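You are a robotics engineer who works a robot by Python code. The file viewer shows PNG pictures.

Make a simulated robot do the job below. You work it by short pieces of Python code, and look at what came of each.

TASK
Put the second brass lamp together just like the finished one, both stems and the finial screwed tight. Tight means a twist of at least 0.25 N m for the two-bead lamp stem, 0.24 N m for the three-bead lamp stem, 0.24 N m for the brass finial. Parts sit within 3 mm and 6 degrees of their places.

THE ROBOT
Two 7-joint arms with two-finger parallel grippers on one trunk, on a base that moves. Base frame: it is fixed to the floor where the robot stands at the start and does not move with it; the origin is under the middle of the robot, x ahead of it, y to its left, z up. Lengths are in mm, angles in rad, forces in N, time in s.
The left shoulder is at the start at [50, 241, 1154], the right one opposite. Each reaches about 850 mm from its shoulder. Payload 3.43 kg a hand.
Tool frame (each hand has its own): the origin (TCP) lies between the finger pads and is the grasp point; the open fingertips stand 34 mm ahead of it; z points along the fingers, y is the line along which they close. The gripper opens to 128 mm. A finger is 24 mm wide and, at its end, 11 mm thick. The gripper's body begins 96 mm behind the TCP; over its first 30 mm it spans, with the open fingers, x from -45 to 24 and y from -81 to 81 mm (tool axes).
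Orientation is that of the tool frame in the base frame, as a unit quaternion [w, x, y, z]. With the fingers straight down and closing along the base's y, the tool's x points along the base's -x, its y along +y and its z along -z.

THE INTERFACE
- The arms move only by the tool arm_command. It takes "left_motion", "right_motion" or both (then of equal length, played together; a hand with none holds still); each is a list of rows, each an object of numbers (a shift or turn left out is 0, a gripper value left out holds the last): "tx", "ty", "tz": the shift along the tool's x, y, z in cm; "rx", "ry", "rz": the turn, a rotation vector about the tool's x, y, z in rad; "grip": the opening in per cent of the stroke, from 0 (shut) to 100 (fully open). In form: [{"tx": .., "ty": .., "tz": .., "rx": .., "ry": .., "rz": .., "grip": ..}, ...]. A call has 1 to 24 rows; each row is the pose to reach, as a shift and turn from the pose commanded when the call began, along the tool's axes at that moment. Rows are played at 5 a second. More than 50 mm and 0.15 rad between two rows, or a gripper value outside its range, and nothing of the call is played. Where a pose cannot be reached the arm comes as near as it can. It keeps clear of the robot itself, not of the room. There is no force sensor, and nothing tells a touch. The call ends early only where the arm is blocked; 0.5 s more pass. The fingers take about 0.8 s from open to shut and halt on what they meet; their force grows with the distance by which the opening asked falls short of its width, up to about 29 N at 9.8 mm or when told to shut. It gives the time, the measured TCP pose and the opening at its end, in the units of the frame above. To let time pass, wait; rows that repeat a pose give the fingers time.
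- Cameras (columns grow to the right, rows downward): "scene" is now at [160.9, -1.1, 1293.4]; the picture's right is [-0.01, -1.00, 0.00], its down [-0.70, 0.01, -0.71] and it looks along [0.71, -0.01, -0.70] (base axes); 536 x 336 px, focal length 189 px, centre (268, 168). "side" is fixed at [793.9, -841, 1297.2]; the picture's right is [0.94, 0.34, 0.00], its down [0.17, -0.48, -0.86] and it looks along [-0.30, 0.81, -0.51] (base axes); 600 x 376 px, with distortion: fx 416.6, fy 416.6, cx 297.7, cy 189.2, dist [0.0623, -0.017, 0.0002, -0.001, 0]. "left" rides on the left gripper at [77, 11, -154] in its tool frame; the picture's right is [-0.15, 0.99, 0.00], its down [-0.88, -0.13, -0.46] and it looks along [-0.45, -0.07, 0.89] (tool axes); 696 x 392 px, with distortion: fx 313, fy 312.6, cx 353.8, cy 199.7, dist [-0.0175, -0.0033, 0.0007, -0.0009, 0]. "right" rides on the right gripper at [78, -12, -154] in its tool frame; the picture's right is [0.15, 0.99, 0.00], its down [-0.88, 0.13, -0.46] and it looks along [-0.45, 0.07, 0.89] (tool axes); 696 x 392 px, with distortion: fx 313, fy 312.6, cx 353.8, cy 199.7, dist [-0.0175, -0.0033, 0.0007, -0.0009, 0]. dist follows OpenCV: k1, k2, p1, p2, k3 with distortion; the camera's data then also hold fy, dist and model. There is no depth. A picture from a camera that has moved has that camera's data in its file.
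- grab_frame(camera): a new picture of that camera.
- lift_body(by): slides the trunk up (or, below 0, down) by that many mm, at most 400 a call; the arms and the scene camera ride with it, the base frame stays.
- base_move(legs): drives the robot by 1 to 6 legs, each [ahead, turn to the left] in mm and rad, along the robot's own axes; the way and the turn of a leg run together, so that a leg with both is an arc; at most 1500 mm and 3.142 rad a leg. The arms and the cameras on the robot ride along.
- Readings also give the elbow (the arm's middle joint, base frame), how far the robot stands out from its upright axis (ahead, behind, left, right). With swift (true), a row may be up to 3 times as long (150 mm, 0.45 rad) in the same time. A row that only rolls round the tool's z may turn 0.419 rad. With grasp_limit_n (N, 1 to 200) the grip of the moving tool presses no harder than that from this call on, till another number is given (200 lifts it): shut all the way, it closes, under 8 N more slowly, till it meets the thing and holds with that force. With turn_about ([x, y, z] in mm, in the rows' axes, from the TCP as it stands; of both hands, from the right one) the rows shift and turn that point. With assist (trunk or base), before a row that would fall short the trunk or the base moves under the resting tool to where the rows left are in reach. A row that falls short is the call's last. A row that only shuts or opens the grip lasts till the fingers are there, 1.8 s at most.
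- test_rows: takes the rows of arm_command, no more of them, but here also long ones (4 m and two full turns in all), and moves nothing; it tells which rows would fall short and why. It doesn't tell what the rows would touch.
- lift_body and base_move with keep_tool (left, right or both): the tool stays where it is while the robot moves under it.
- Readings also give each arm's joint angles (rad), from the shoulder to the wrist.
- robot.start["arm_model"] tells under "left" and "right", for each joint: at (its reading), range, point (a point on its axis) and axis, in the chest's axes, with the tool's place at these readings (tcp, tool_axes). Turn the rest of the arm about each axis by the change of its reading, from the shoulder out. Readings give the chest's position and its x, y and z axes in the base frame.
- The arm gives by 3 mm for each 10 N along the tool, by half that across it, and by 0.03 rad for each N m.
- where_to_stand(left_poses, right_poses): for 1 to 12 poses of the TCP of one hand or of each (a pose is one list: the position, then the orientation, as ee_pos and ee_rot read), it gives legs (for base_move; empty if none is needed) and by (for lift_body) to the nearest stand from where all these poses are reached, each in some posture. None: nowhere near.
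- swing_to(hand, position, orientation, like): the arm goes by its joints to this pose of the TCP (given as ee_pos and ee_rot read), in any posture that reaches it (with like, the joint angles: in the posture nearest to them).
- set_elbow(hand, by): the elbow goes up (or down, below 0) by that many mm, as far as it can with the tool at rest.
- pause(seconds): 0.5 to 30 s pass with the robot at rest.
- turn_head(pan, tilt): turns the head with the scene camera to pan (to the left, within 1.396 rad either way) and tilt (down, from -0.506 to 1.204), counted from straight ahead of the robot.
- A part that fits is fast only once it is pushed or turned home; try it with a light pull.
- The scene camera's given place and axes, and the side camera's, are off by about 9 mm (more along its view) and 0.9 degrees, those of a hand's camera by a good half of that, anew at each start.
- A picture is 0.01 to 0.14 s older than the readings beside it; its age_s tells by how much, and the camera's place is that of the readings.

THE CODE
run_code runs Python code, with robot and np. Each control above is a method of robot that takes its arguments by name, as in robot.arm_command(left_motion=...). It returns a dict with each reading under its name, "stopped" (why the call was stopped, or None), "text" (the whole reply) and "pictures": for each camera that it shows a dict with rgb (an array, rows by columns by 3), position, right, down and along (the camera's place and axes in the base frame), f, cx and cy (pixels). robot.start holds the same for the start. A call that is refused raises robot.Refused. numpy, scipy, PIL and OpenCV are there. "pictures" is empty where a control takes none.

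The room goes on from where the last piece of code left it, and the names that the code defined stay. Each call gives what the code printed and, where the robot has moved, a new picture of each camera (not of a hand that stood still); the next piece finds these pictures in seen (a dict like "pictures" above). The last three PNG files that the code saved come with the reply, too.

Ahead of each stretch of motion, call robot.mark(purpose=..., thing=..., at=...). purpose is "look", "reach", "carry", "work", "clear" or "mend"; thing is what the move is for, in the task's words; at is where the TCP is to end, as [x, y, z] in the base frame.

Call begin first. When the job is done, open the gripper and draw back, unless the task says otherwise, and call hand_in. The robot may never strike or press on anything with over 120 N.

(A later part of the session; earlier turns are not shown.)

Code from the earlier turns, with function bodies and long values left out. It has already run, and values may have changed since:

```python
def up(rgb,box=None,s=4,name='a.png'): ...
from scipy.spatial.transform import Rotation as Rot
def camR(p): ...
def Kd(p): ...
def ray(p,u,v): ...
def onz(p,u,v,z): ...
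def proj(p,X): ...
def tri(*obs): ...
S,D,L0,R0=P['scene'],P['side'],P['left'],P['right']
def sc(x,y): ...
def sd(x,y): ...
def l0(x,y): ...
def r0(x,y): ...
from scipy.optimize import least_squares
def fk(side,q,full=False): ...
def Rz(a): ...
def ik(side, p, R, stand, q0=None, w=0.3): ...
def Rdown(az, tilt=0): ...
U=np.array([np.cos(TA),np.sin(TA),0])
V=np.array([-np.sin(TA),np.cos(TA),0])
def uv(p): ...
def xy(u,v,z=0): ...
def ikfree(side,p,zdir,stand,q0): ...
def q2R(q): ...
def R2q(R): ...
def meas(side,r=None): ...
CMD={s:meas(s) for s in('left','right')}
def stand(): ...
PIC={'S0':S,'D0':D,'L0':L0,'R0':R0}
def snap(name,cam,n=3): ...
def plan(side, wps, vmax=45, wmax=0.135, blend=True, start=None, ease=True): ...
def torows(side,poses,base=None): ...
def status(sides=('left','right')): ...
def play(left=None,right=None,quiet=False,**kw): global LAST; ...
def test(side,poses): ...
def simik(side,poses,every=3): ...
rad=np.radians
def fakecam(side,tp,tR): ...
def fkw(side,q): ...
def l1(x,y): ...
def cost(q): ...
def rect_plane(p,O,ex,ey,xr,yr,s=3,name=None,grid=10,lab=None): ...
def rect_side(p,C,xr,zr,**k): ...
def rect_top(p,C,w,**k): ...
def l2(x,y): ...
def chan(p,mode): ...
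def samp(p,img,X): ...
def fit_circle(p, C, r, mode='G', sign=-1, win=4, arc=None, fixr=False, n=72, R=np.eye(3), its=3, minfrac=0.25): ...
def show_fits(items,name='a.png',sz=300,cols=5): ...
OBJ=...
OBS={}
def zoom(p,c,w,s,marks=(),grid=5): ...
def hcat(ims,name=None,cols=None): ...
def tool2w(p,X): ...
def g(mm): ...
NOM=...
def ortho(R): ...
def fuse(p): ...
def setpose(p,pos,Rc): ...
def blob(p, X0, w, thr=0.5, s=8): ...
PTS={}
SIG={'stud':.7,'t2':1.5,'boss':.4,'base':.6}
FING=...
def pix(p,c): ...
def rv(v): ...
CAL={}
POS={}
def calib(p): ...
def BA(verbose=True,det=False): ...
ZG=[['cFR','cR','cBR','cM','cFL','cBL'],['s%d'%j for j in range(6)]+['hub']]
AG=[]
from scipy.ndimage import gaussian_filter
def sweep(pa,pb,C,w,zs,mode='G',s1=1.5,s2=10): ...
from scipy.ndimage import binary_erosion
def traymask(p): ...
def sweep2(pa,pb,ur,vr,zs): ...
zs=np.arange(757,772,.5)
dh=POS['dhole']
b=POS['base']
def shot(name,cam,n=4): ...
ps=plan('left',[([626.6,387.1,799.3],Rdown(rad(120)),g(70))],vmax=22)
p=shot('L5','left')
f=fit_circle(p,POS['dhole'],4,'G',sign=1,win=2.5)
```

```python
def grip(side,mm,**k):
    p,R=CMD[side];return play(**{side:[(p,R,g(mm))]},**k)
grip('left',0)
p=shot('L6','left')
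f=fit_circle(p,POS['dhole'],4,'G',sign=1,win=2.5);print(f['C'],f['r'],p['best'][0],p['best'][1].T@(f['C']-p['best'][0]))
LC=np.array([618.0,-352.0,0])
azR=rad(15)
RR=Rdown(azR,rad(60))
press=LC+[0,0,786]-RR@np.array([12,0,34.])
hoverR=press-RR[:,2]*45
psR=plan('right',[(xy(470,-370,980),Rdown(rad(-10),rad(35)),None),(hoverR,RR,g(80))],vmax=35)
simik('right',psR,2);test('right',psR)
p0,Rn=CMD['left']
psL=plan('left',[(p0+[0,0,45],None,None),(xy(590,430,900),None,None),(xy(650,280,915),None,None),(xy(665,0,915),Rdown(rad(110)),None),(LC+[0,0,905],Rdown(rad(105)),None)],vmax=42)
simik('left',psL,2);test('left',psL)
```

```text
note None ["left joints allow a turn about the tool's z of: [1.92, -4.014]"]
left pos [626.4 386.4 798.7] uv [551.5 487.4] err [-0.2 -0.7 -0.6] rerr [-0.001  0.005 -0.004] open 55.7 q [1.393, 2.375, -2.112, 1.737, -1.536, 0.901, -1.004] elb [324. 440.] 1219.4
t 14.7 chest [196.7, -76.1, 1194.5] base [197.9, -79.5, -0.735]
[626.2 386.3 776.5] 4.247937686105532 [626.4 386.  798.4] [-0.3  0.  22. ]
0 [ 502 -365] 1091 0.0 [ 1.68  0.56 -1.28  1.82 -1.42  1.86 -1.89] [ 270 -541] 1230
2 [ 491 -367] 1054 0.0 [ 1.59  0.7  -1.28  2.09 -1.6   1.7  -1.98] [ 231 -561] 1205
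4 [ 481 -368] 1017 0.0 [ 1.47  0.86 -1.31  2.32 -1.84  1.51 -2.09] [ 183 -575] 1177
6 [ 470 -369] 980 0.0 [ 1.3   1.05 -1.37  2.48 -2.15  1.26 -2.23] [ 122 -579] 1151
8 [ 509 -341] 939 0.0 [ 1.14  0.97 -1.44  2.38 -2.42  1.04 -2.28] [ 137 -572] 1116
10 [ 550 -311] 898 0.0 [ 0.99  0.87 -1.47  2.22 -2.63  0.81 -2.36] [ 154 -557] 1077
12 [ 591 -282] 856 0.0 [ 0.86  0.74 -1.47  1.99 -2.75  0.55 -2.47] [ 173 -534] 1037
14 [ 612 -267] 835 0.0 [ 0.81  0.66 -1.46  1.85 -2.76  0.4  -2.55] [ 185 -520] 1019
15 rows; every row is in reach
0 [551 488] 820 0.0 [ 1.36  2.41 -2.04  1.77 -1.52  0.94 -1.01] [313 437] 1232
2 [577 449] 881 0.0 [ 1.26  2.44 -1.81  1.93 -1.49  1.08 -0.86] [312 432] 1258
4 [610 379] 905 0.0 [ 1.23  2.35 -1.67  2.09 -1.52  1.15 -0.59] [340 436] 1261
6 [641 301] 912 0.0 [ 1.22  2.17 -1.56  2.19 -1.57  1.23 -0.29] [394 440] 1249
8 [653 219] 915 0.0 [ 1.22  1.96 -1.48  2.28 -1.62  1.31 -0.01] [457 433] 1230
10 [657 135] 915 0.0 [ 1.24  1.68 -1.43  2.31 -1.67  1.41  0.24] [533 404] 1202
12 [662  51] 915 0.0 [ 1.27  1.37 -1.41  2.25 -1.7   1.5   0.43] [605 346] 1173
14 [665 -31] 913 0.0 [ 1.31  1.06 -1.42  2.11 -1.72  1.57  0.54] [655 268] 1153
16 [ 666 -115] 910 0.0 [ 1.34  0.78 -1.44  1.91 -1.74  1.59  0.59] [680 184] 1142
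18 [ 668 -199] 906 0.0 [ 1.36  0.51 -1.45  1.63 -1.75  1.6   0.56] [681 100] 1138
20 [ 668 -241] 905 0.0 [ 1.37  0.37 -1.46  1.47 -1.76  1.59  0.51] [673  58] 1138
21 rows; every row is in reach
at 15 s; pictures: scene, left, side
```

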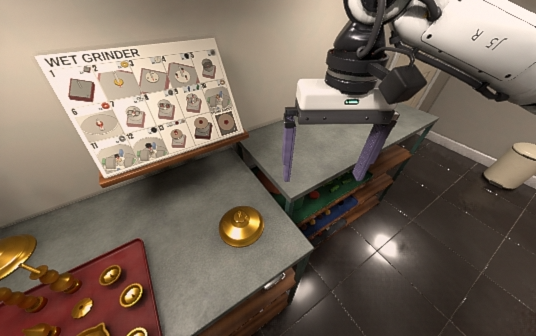

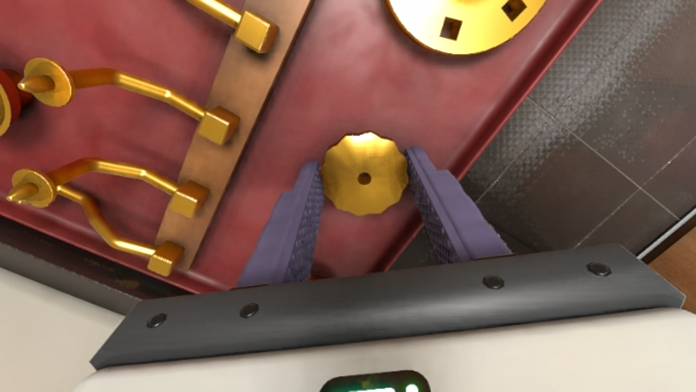

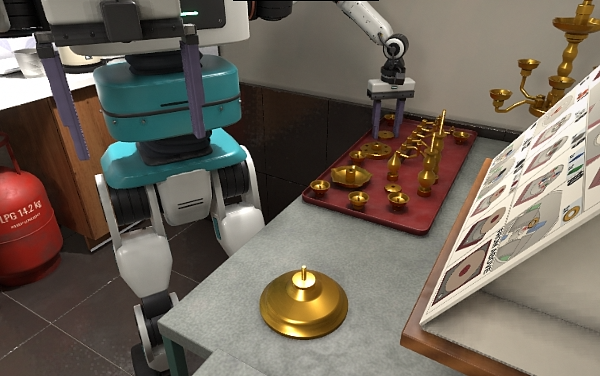

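```python
robot.mark(purpose='carry',thing='scalloped brass disc onto the lamp base stud',at=[618,-352,849])
psL=plan('left',[(p0+[0,0,45],None,None),(xy(590,430,900),None,None),(xy(650,280,915),None,None),(xy(665,0,912),Rdown(rad(110)),None),(LC+[0,0,893],Rdown(rad(105)),None)],vmax=42)
psR=plan('right',[(xy(480,-365,980),Rdown(rad(-10),rad(35)),None),(hoverR,RR,g(80))],vmax=27,wmax=.08)
print(len(psL),len(psR))
play(left=psL,right=psR)
pl=shot('L7','left');pr=shot('R7','right');pd=shot('D7','side')
hcat([rect_side(pr,LC,(-50,50),(770,890),s=7),rect_side(pd,LC,(-50,50),(770,890),s=7)],'a.png');
rect_top(pl,LC+[0,0,776],90,s=5,name='b.png');
```

```text
22 20
note None ["left joints allow a turn about the tool's z of: [3.491, -2.618]", "right joints allow a turn about the tool's z of: [3.84, -0.524]"]
left pos [ 617.6 -351.5  893.1] uv [ 668.4 -241.2] err [-0.4  0.5  0.1] rerr [-0.006 -0.001 -0.001] open 55.7 q [1.276, 0.363, -1.361, 1.475, -1.859, 1.639, 0.499] elb [668.  61.] 1110.4
right pos [ 557.  -369.1  835.9] uv [ 611.7 -268.9] err [-0.7 -0.9  0. ] rerr [-0.004  0.004 -0.002] open 80.0 q [0.841, 0.663, -1.499, 1.855, -2.793, 0.401, -2.498] elb [ 187. -526.] 1023.7
t 19.8 chest [196.6, -76.5, 1193.8] base [198.0, -79.5, -0.735]
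at 20 s; pictures: scene, right, left, side, a.png, b.png
```

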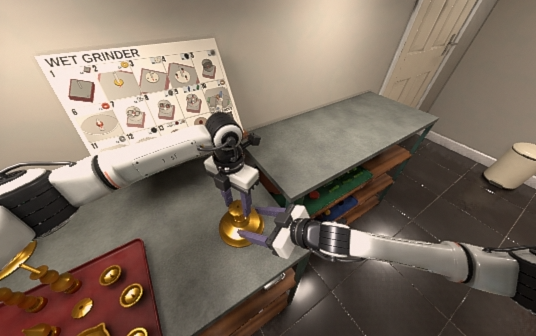

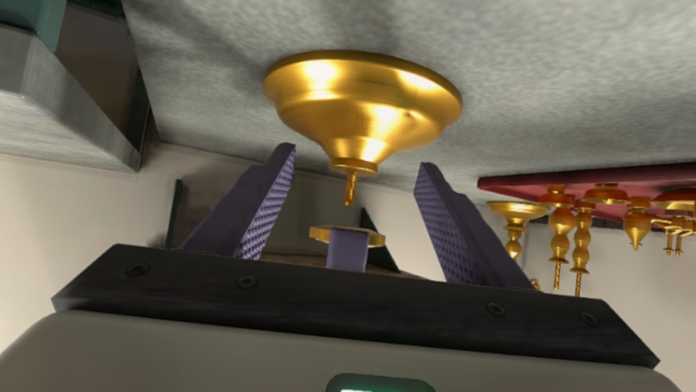

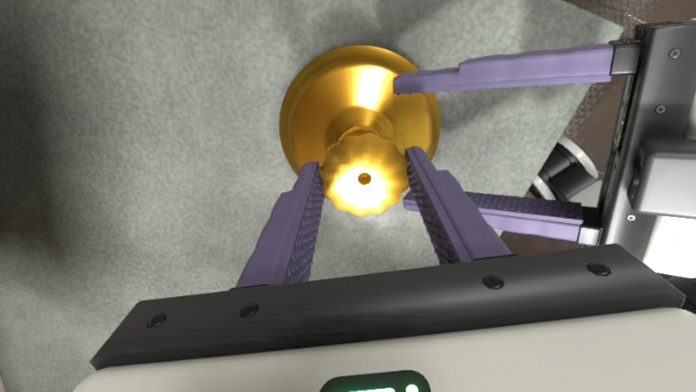

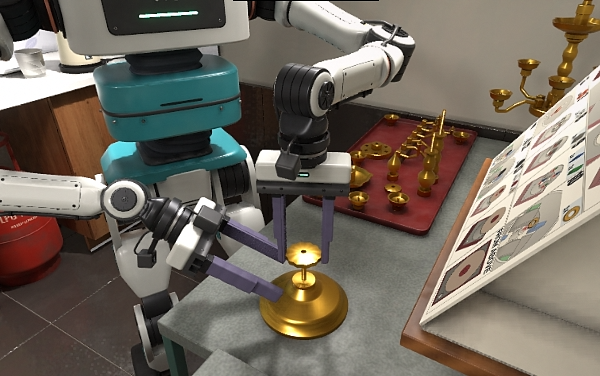

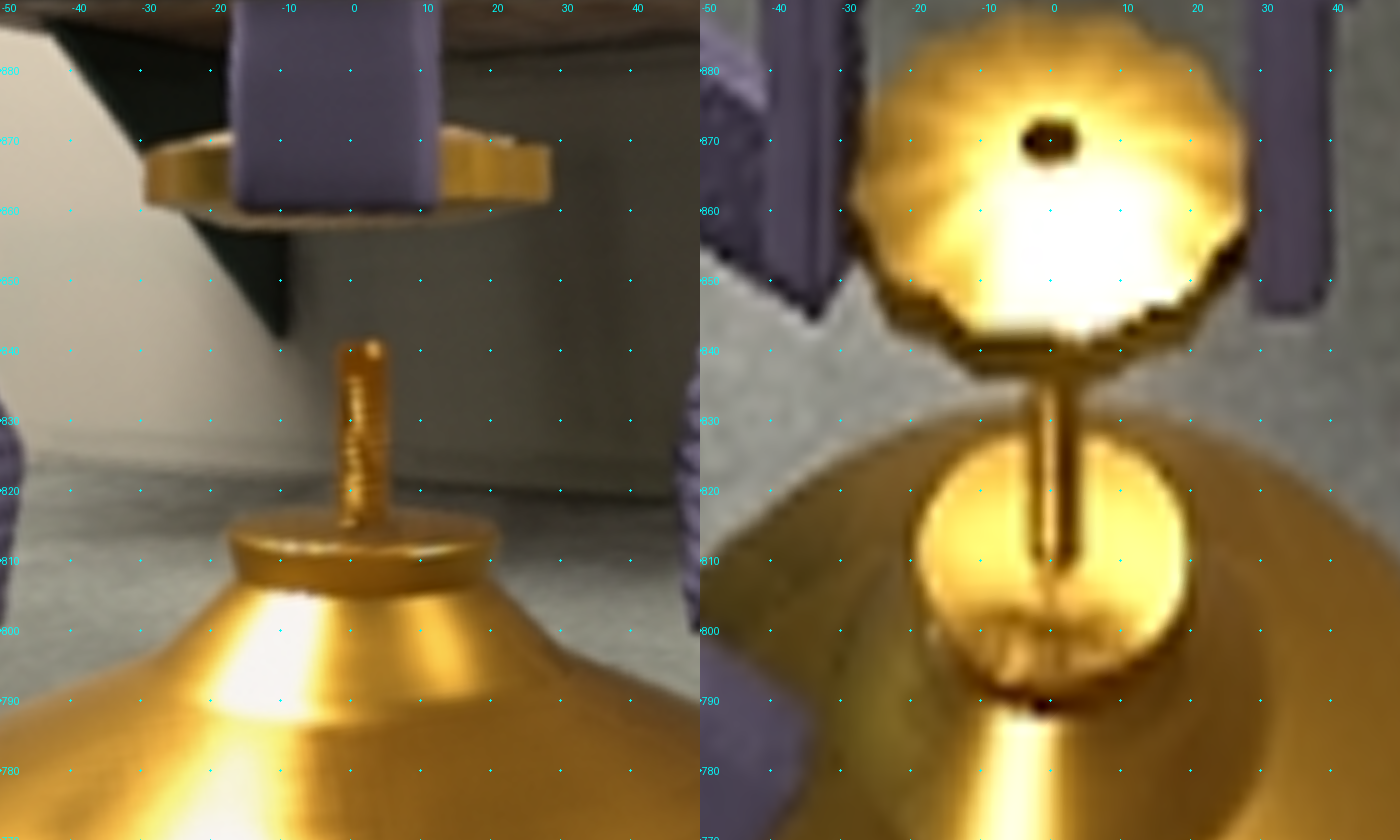

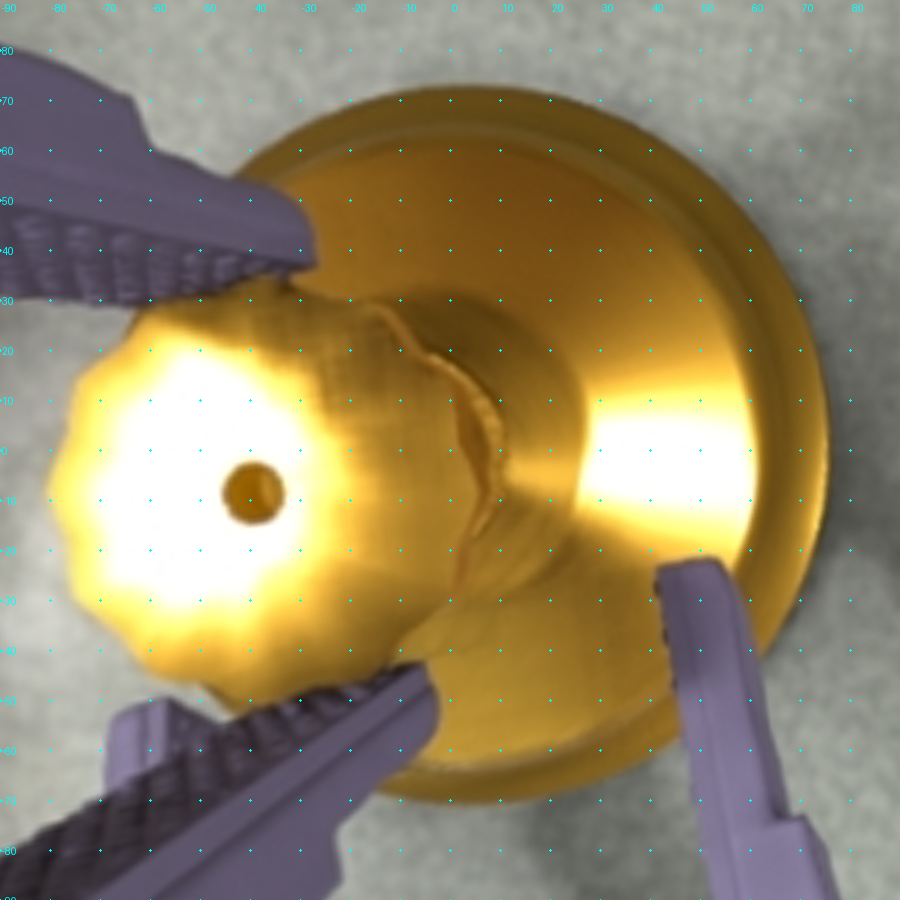

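```python
def latdir(p,C):
    d=np.array([C[0],C[1],0.])-p['position']*[1,1,0];d/=np.linalg.norm(d);return np.array([d[1],-d[0],0])
def edges(p,C,z,r,win=3,dz=1.5,x0=0,mode='C'):
    e=latdir(p,C);out=[];imgs=[p['rgb'][...,k].astype(np.float32) for k in range(3)] if mode=='C' else [chan(p,mode)]
    for sg in(-1,1):
        xs=x0+sg*r+np.linspace(-win,win,int(win*20)+1);zs=z+np.linspace(-dz,dz,7)
        X=np.array([C[0],C[1],0.])+xs[None,:,None]*e+zs[:,None,None]*np.array([0,0,1.])
        gq=np.sqrt(sum(np.gradient(samp(p,im,X)[0].mean(0))**2 for im in imgs));out.append(xs[gq.argmax()])
    return (out[0]+out[1])/2,(out[1]-out[0])/2
pl,pr,pd=PIC['L7'],PIC['R7'],PIC['D7']
print('R lat',latdir(pr,LC).tolist(),'stud',[np.round(edges(pr,LC,z,3.5,2,x0=1.8,mode='S'),2).tolist() for z in(822,830,838)],'flange',edges(pr,LC,812.5,19,2,x0=1.8,dz=.5),'disc',edges(pr,LC,863.5,29,2,dz=1))
print('D lat',latdir(pd,LC).tolist(),'stud',edges(pd,LC,818,3.5,2),'flange',fit_circle(pd,LC+[0,0,812],19.3,'G',win=3)['C'])
f=fit_circle(pd,LC+[0,0,871],4,'G',sign=1,win=3);print('D hole',f['C'],f['r'],(f['C']-LC)@latdir(pd,LC))
f=fit_circle(pl,LC+[0,0,763],75.5,'S',win=4,arc=[(-120,25)]);print('L base',f['C'],f['r'],f['med'],f['n'],f['tot']);fb=f
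f=fit_circle(pl,tool2w(pl,[-.3,0,22]),4.2,'G',sign=1,win=2);print('L hole',f['C'],f['r'],pl['best'][0],pl['best'][1].T@(f['C']-pl['best'][0]))
print('cams',pl['position'],pr['position'])
rect_side(pr,LC,(-90,90),(730,830),s=8,name='a.png');
```

```text
R lat [0.30759112183984005, -0.9515186292266214, 0.0] stud [[1.6, 3.2], [1.8, 3.0], [1.9, 3.2]] flange (np.float64(2.1500000000000004), np.float64(19.450000000000003)) disc (np.float64(-0.4499999999999993), np.float64(29.05))
D lat [0.9432293641327051, 0.3321420880253101, 0.0] stud (np.float64(-0.75), np.float64(2.25)) flange [ 618.7 -352.4  812. ]
D hole [ 618.4 -353.4  871. ] 3.9929963740914345 -0.030780937590722646
L base [ 617.6 -352.7  763. ] 75.61837039596512 0.09580824884686479 29 29
L hole [ 617.3 -351.7  871.1] 4.085844635243859 [ 617.4 -351.6  892.4] [-0.1  0.1 21.3]
cams [ 632.6 -426.8 1053.8] [ 389.7 -425.8  851.5]
at 20 s; pictures: a.png
```

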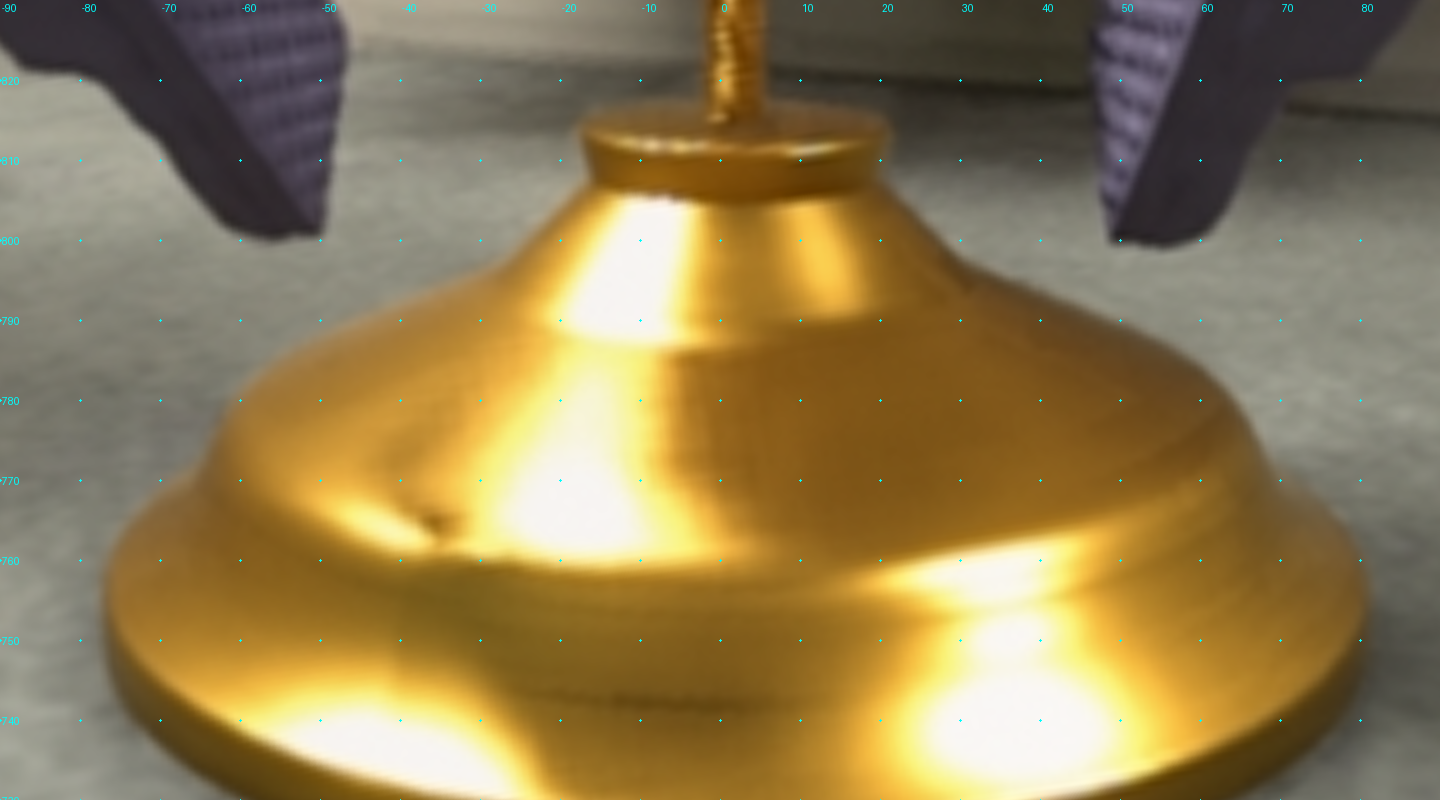

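```python
def nudge(side,d,vmax=15,gr=None,R=None,**k):
    p,R0_=CMD[side];return play(**{side:plan(side,[(p+np.array(d,float),R,None if gr is None else g(gr))],vmax=vmax)},**k)
nudge('left',[0.96,-2.16,-13.5])
pl=shot('L8','left');pr=shot('R8','right');pd=shot('D8','side')
print('stud',[np.round(edges(pr,LC,z,3.5,2,x0=1.8,mode='S'),2).tolist() for z in(822,830,838)],'flange',edges(pr,LC,812.5,19,2,x0=1.8,dz=.5),'disc',edges(pr,LC,850.5,29,2,dz=1,x0=1.8))
f=fit_circle(pl,LC+[0,0,761],75.5,'S',win=4,arc=[(-120,25)]);print('L base',f['C'],f['r'],f['med'],f['n'],f['tot'])
f=fit_circle(pl,tool2w(pl,[-.3,0,22]),4.2,'G',sign=1,win=2);print('L hole',f['C'],f['r'],pl['best'][0],pl['best'][1].T@(f['C']-pl['best'][0]))
hcat([rect_side(pr,LC,(-50,50),(780,880),s=7),rect_top(pl,f['C'],25,s=14)],'a.png');
```

```text
note None ["left joints allow a turn about the tool's z of: [3.491, -2.793]"]
left pos [ 619.3 -354.9  878.2] uv [ 670.7 -244.3] err [ 0.3 -0.7 -1.3] rerr [-0.006 -0.001 -0.001] open 55.7 q [1.257, 0.351, -1.374, 1.445, -1.878, 1.611, 0.485] elb [665.  58.] 1106.6
t 20.9 chest [196.7, -76.4, 1193.8] base [198.0, -79.5, -0.735]
stud [[1.55, 3.05], [1.35, 3.15], [1.5, 3.0]] flange (np.float64(1.8000000000000007), np.float64(19.5)) disc (np.float64(2.8000000000000007), np.float64(28.8))
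L base [ 617.7 -353.4  761. ] 75.926910596395 0.06411108992971037 29 29
L hole [ 618.8 -355.7  856.2] 4.108322325282355 [ 618.9 -355.6  877.5] [-0.   0.1 21.3]
at 21 s; pictures: scene, left, side, a.png
```

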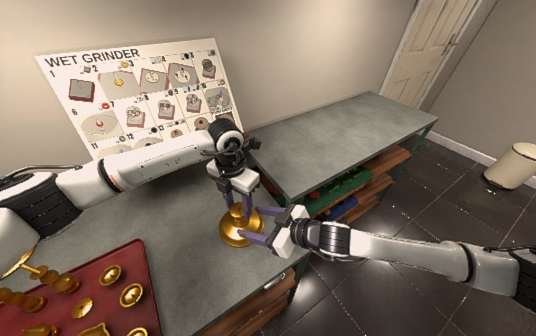

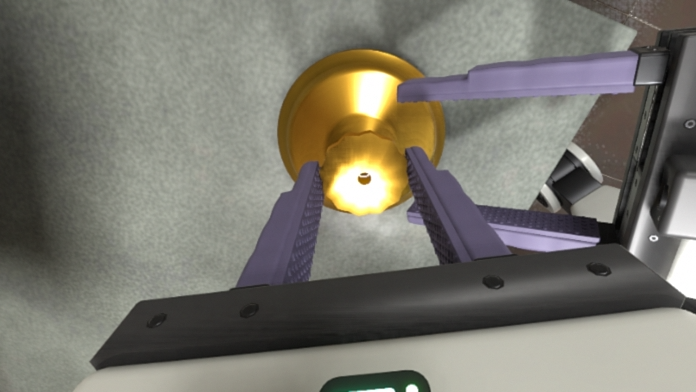

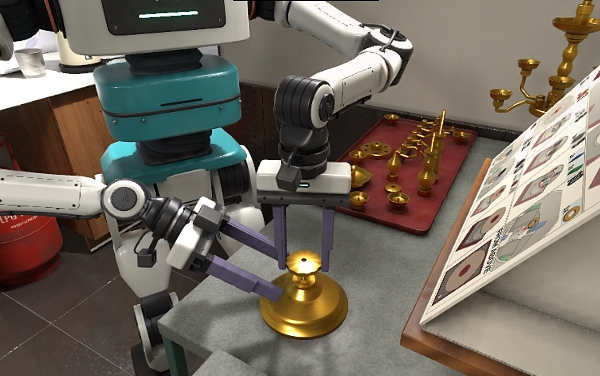

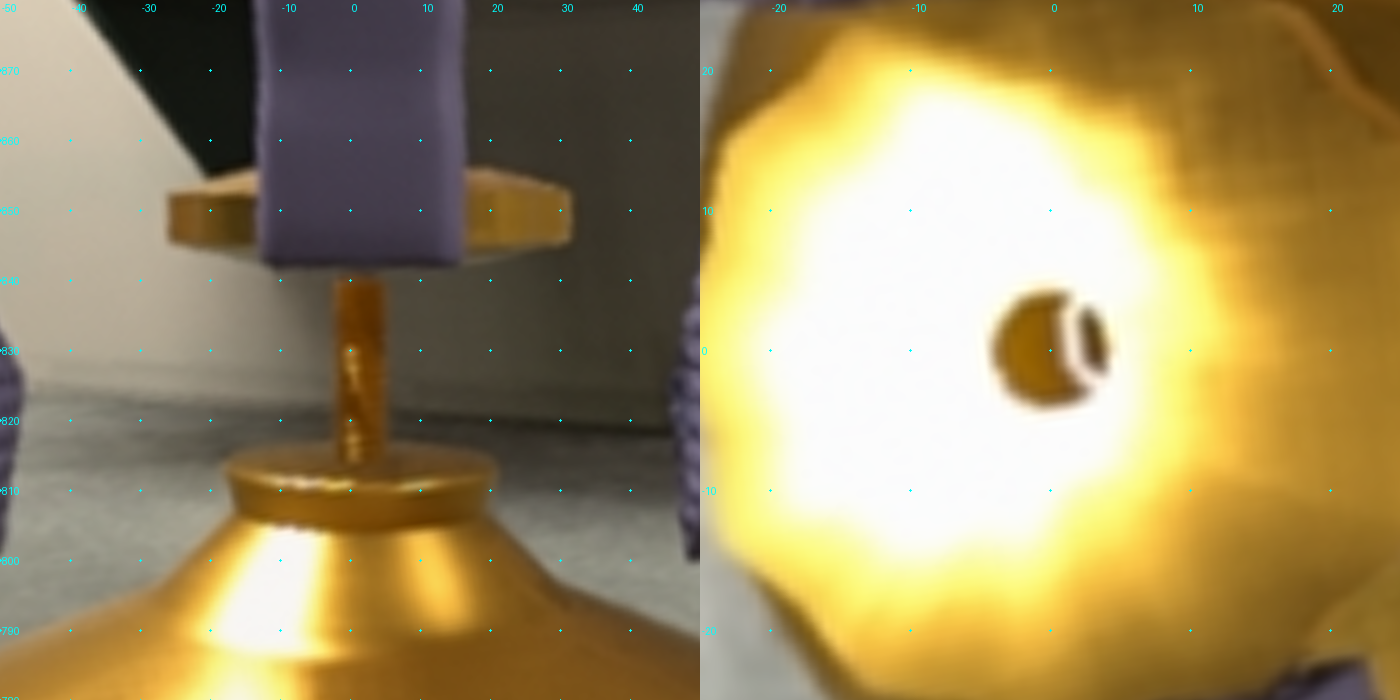

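```python
nudge('left',[-0.45,1.05,0])
pl=shot('L9','left');pr=shot('R9','right')
print('stud',[np.round(edges(pr,LC,z,3.5,2,x0=1.8,mode='S'),2).tolist() for z in(822,830,838)],'flange',edges(pr,LC,812.5,19,2,x0=1.8,dz=.5),'disc',edges(pr,LC,850,29,2,dz=1,x0=1.8))
f=fit_circle(pl,LC+[0,0,761],75.5,'S',win=4,arc=[(-120,25)]);print('L base',f['C'],f['r'],f['med'],f['n'],f['tot'])
f=fit_circle(pl,tool2w(pl,[-.3,0,22]),4.2,'G',sign=1,win=2);print('L hole',f['C'],f['r'],pl['best'][0],pl['best'][1].T@(f['C']-pl['best'][0]))
hcat([rect_side(pr,LC,(-50,50),(780,880),s=7),rect_top(pl,f['C'],25,s=14)],'a.png');
```

```text
note None ["left joints allow a turn about the tool's z of: [3.491, -2.793]"]
left pos [ 619.7 -353.7  879.5] uv [ 670.9 -243.1] err [ 1.2 -0.6  0. ] rerr [-0.001  0.006 -0.001] open 55.7 q [1.258, 0.353, -1.372, 1.442, -1.868, 1.618, 0.482] elb [666.  56.] 1108.2
t 21.5 chest [196.7, -76.5, 1193.8] base [198.0, -79.5, -0.735]
stud [[1.55, 3.15], [1.4, 3.2], [1.65, 3.05]] flange (np.float64(1.9000000000000021), np.float64(19.3)) disc (np.float64(1.4499999999999993), np.float64(28.75))
L base [ 617.5 -352.2  761. ] 76.14334480338464 0.0647607099607086 29 29
L hole [ 618.7 -353.3  857.5] 4.1864656407514875 [ 618.9 -353.4  879.3] [-0.1  0.1 21.8]
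at 22 s; pictures: scene, side, a.png
```

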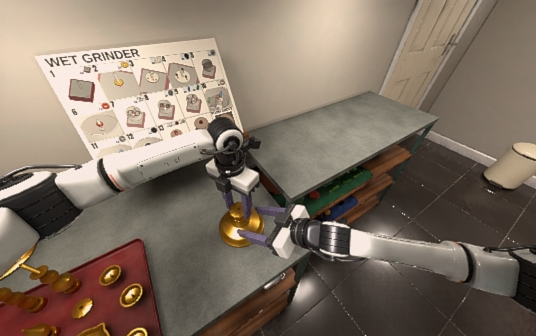

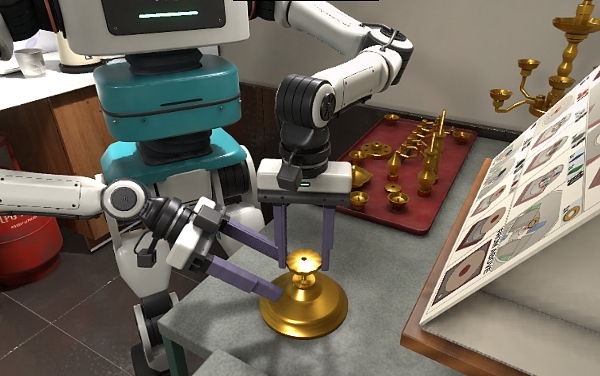

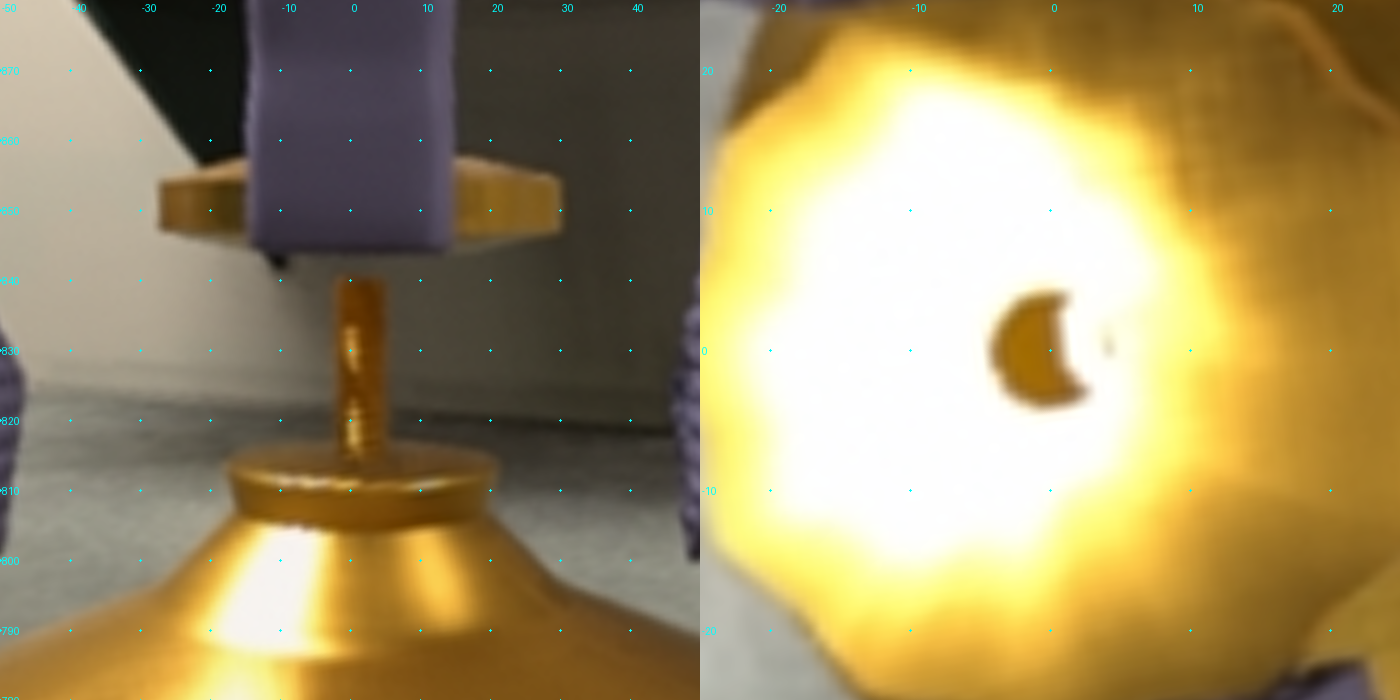

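```python
nudge('left',[-0.6,-0.25,-9],vmax=5)
pl=shot('L10','left');pr=shot('R10','right')
print('flange',edges(pr,LC,812.5,19,2,x0=1.8,dz=.5),'disc',edges(pr,LC,842,29,2,dz=1,x0=1.8))
f=fit_circle(pl,LC+[0,0,761],75.5,'S',win=4,arc=[(-120,25)]);print('L base',f['C'],f['r'],f['med'],f['n'],f['tot'],pl['best'][0])
hcat([rect_side(pr,LC,(-50,50),(780,880),s=7),rect_top(pl,pl['best'][0]-[0,0,21.5],25,s=14)],'a.png');
```

```text
note None ["left joints allow a turn about the tool's z of: [3.491, -2.793]"]
left pos [ 617.2 -354.7  871.2] uv [ 668.6 -244.5] err [-0.7 -1.3  0.7] rerr [ 0.001  0.004 -0.001] open 55.7 q [1.246, 0.349, -1.379, 1.435, -1.878, 1.602, 0.48] elb [664.  56.] 1103.1
t 22.7 chest [196.7, -76.5, 1193.8] base [197.9, -79.5, -0.735]
flange (np.float64(1.9000000000000004), np.float64(19.4)) disc (np.float64(1.450000000000001), np.float64(28.950000000000003))
L base [ 617.1 -352.7  761. ] 76.10407436193199 0.09814976845153467 29 29 [ 617.8 -354.2  870.8]
at 23 s; pictures: scene, left, side, a.png
```

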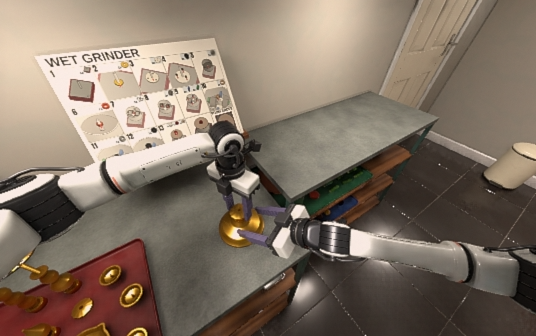

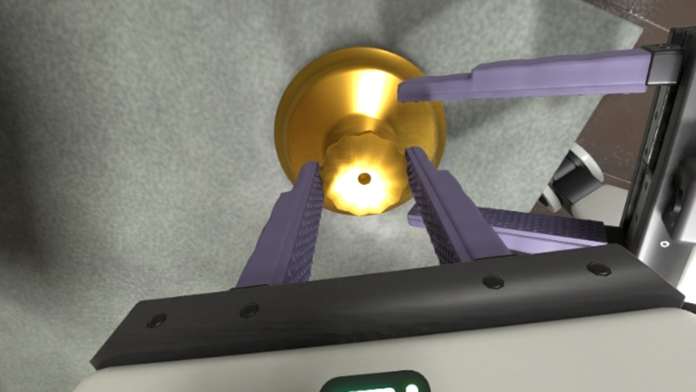

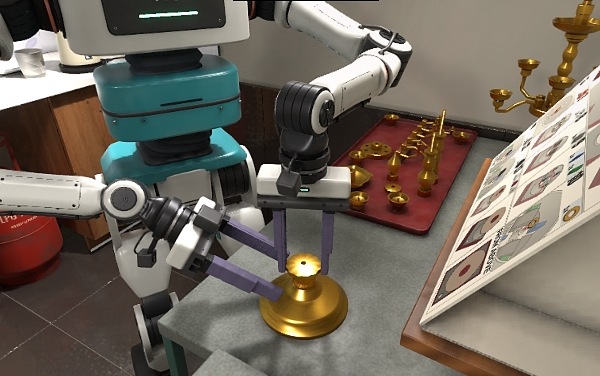

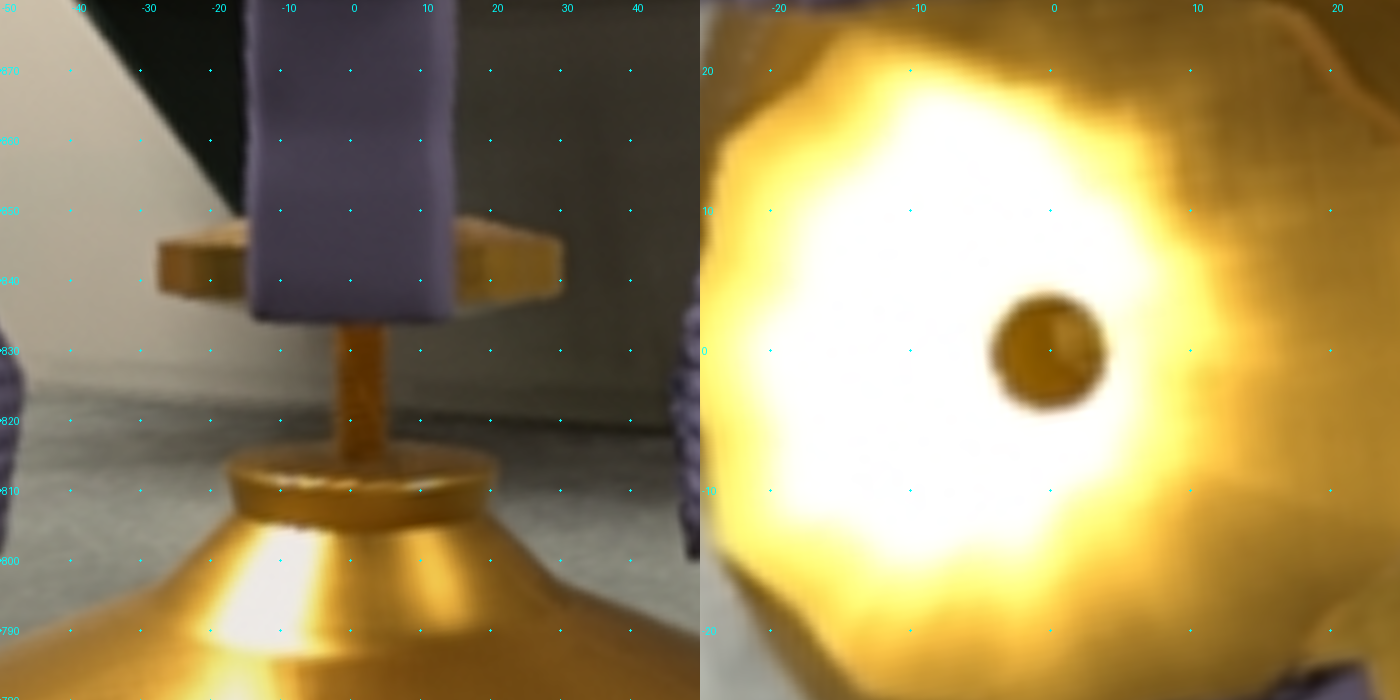

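```python
nudge('left',[0,0,-20.8],vmax=8)
pl=shot('L11','left');pr=shot('R11','right')
print(pl['best'][0])
hcat([rect_side(pr,LC,(-50,50),(780,880),s=7),rect_top(pl,pl['best'][0]-[0,0,21.5],25,s=14)],'a.png');
```

```text
note None ["left joints allow a turn about the tool's z of: [3.491, -2.793]"]
left pos [ 618.5 -354.8  849.7] uv [ 669.9 -244.3] err [ 0.6 -1.4  0. ] rerr [ 0.001  0.004 -0.001] open 55.7 q [1.216, 0.344, -1.398, 1.412, -1.904, 1.564, 0.468] elb [663.  59.] 1090.9
t 24.0 chest [196.6, -76.4, 1193.8] base [197.9, -79.5, -0.735]
[ 618.3 -355.   849.3]
at 24 s; pictures: scene, left, side, a.png
```

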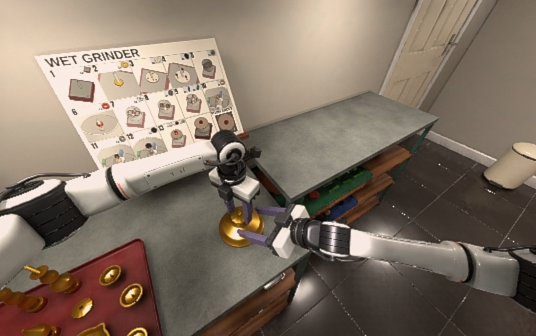

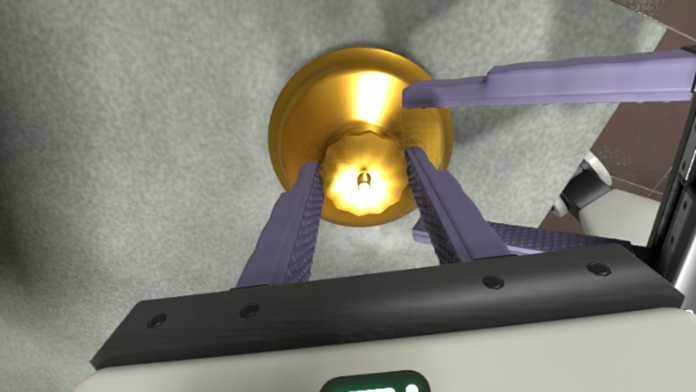

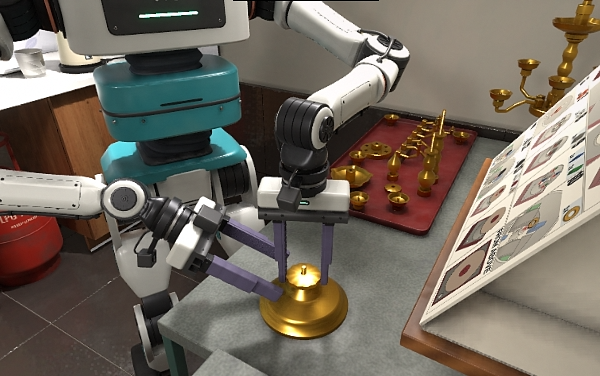

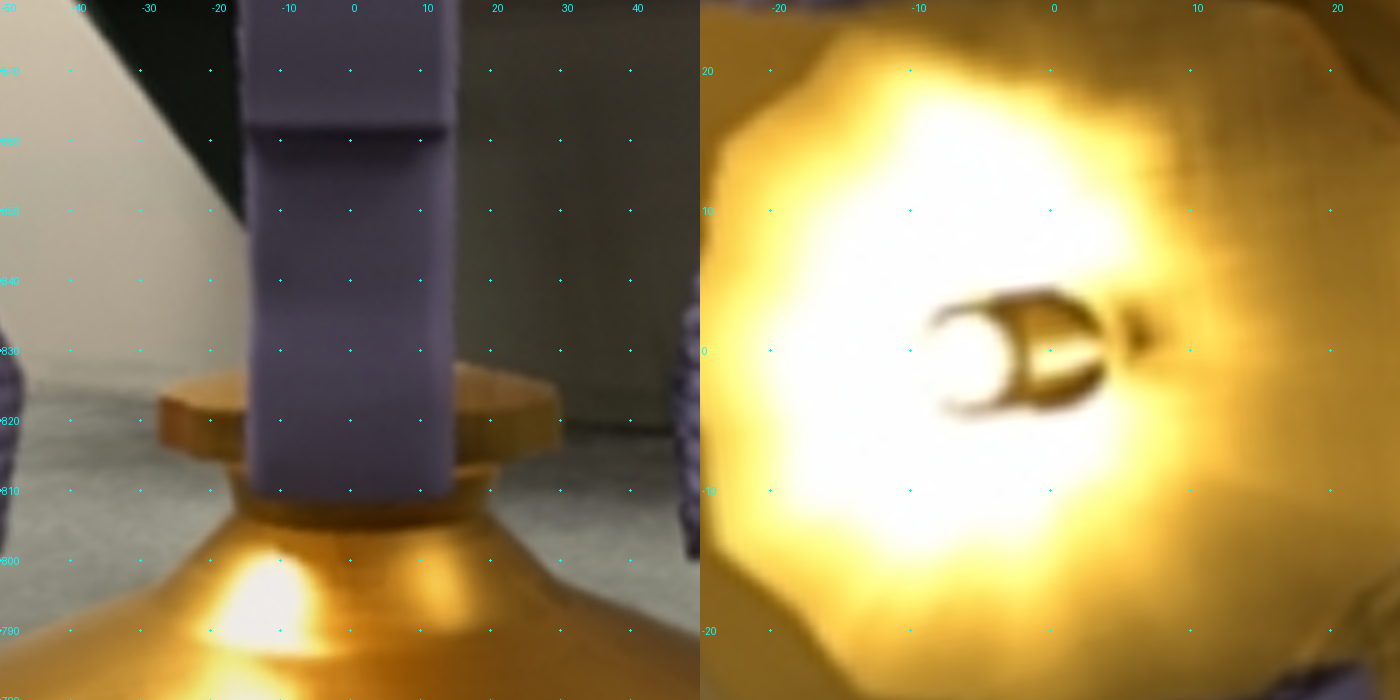

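```python
robot.mark(purpose='clear',thing='scalloped brass disc',at=[618,-354,895])
grip('left',67,quiet=True)
robot.mark(purpose='reach',thing='two-bead lamp stem',at=[774,76,870])
p0,Rn=CMD['left']
ps=plan('left',[(p0+[0,0,48],None,None),(xy(690,-130,965),None,None),([774,76,985],Rdown(rad(81)),g(52))],vmax=45)
test('left',ps);play(left=ps)
pl=shot('L12','left');pr=shot('R12','right');pd=shot('D12','side')
hcat([rect_side(pr,LC,(-50,50),(780,880),s=7),rect_top(pl,[774,76,881],50,s=7)],'a.png');
rect_side(pr,[774,76,0],(-110,60),(750,970),s=5,name='b.png');
```

```text
note None ["left joints allow a turn about the tool's z of: [3.491, -2.793]"]
14 rows; every row is in reach
note None ["left joints allow a turn about the tool's z of: [2.094, -3.665]"]
left pos [773.5  74.9 983.1] uv [749.5 205.5] err [-0.5 -1.1 -1.9] rerr [-0.004  0.002  0.001] open 53.6 q [1.173, 1.716, -1.136, 1.939, -1.501, 1.585, -0.756] elb [525. 409.] 1212.5
t 28.1 chest [196.6, -76.3, 1193.8] base [198.0, -79.5, -0.735]
at 28 s; pictures: scene, left, side, a.png, b.png
```

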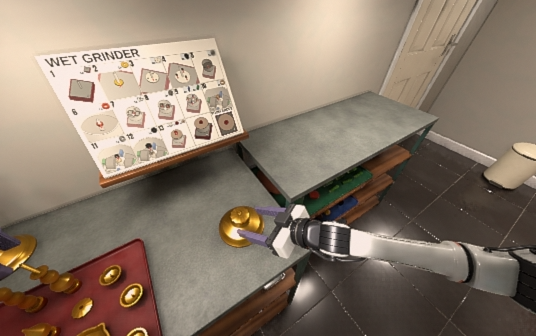

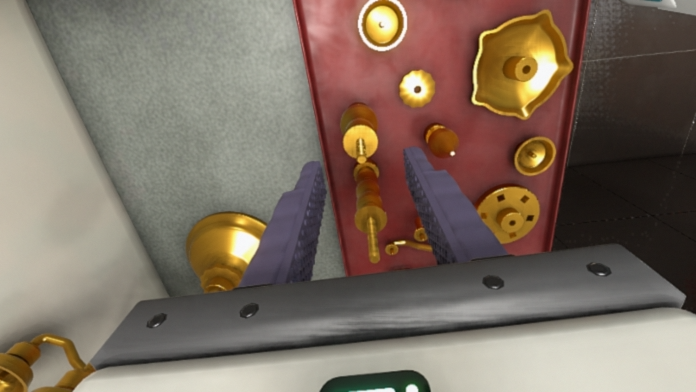

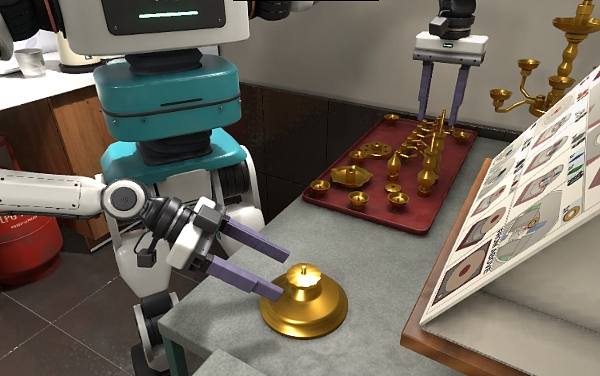

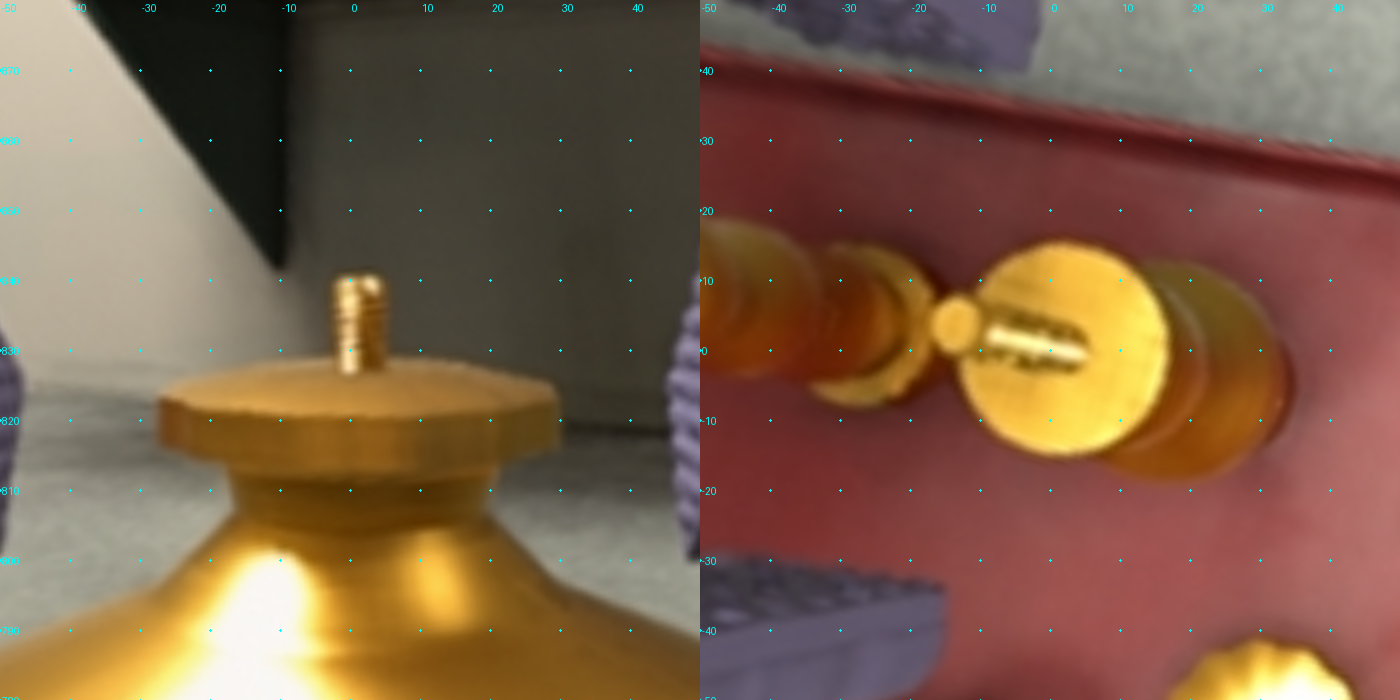

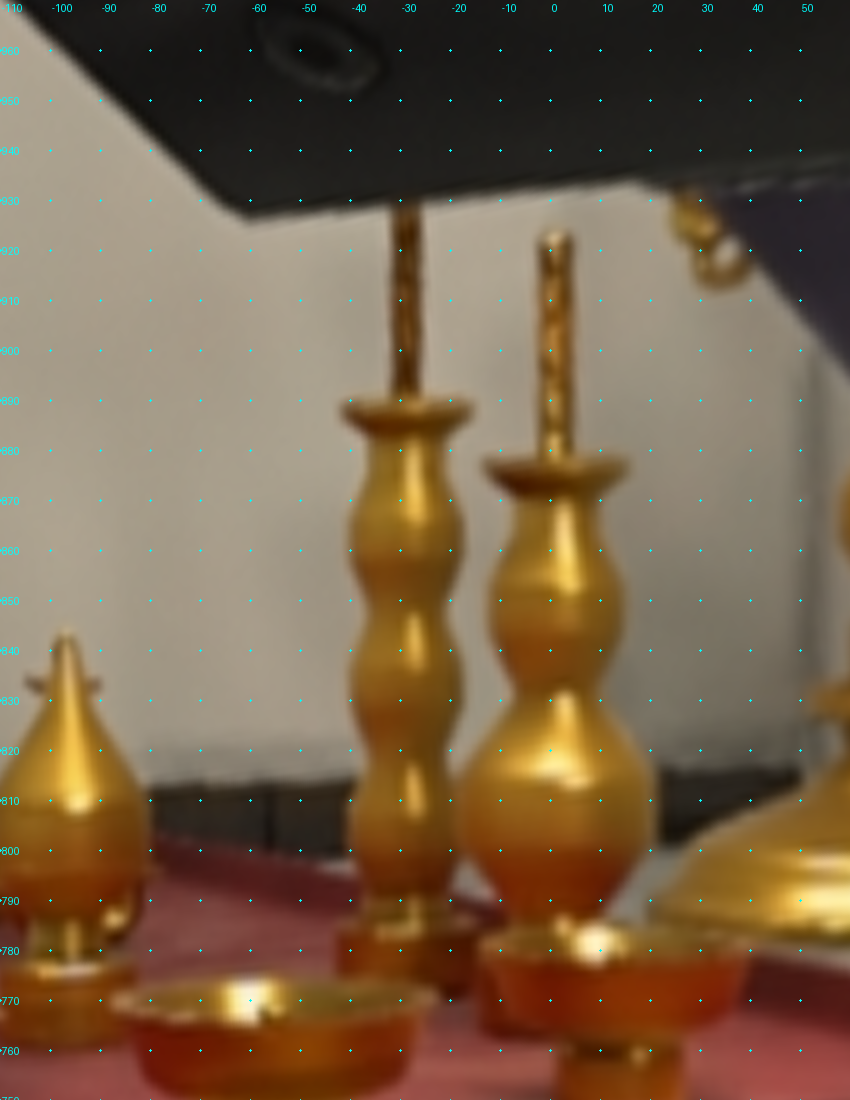

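```python
def addobs(k,o,C,r,mode='G',sign=-1,win=3,items=None,**kw):
    p=PIC[k];f=fit_circle(p,C,r,mode,sign=sign,win=win,**kw)
    if f is None: print(k,o,'none');return
    f['ang']=f['r']/np.linalg.norm(f['C']-p['position']);OBS[k,o]=f
    print(k,o,f['C'],round(f['r'],2),round(f['med'],2),f['n'],'/',f['tot'])
    if items is not None: items.append((p,f,k+' '+o))
    return f
it=[]
addobs('L12','cBR',POS['cBR'],24.2,items=it);addobs('L12','cM',POS['cM'],24.2,items=it);addobs('L12','boss',POS['boss'],4,sign=1,win=2,items=it)
addobs('L5','dhole',POS['dhole'],4.2,sign=1,win=2)
for k in('L12','L3','L2','L1'):
    addobs(k,'f2',[774,75,878.5],15,items=it)
addobs('L12','t2',[774,75,924],3.3,win=1.5,items=it);addobs('L3','t2',[774,75,924],3.3,win=1.5,items=it)
for k in('L12','L3'): addobs(k,'f3',[784,152,895],15,items=it,win=5)
for k in('L12','L3','L1'): addobs(k,'whole',[702.5,65.5,775],4,sign=1,items=it,win=3)
show_fits(it,cols=6,sz=250)
```

```text
L12 cBR [723.9  -8.8 792.2] 24.23 0.12 56 / 72
L12 cM [587.4 177.6 792.2] 24.15 0.1 72 / 72
L12 boss [592.9  75.  797.2] 4.13 0.07 72 / 72
L5 dhole [627.5 387.5 776.5] 4.25 0.04 72 / 72
L12 f2 [774.3  74.9 878.5] 15.11 0.05 65 / 72
L3 f2 [774.1  75.6 878.5] 15.08 0.08 38 / 72
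L2 f2 [775.8  76.4 878.5] 16.24 0.15 38 / 72
L1 f2 [773.5  75.3 878.5] 14.37 0.19 36 / 72
L12 t2 [774.3  74.8 924. ] 2.97 0.13 72 / 72
L3 t2 [774.1  76.2 924. ] 2.59 0.12 48 / 72
L12 f3 [781.3 155.6 895. ] 14.55 0.81 18 / 72
L3 f3 [786.9 153.2 895. ] 15.08 0.67 22 / 72
L12 whole [702.  65. 775.] 3.85 0.08 72 / 72
L3 whole [702.1  65.  775. ] 3.93 0.07 72 / 72
L1 whole [702.3  65.5 775. ] 4.07 0.06 72 / 72
at 28 s; pictures: a.png
```

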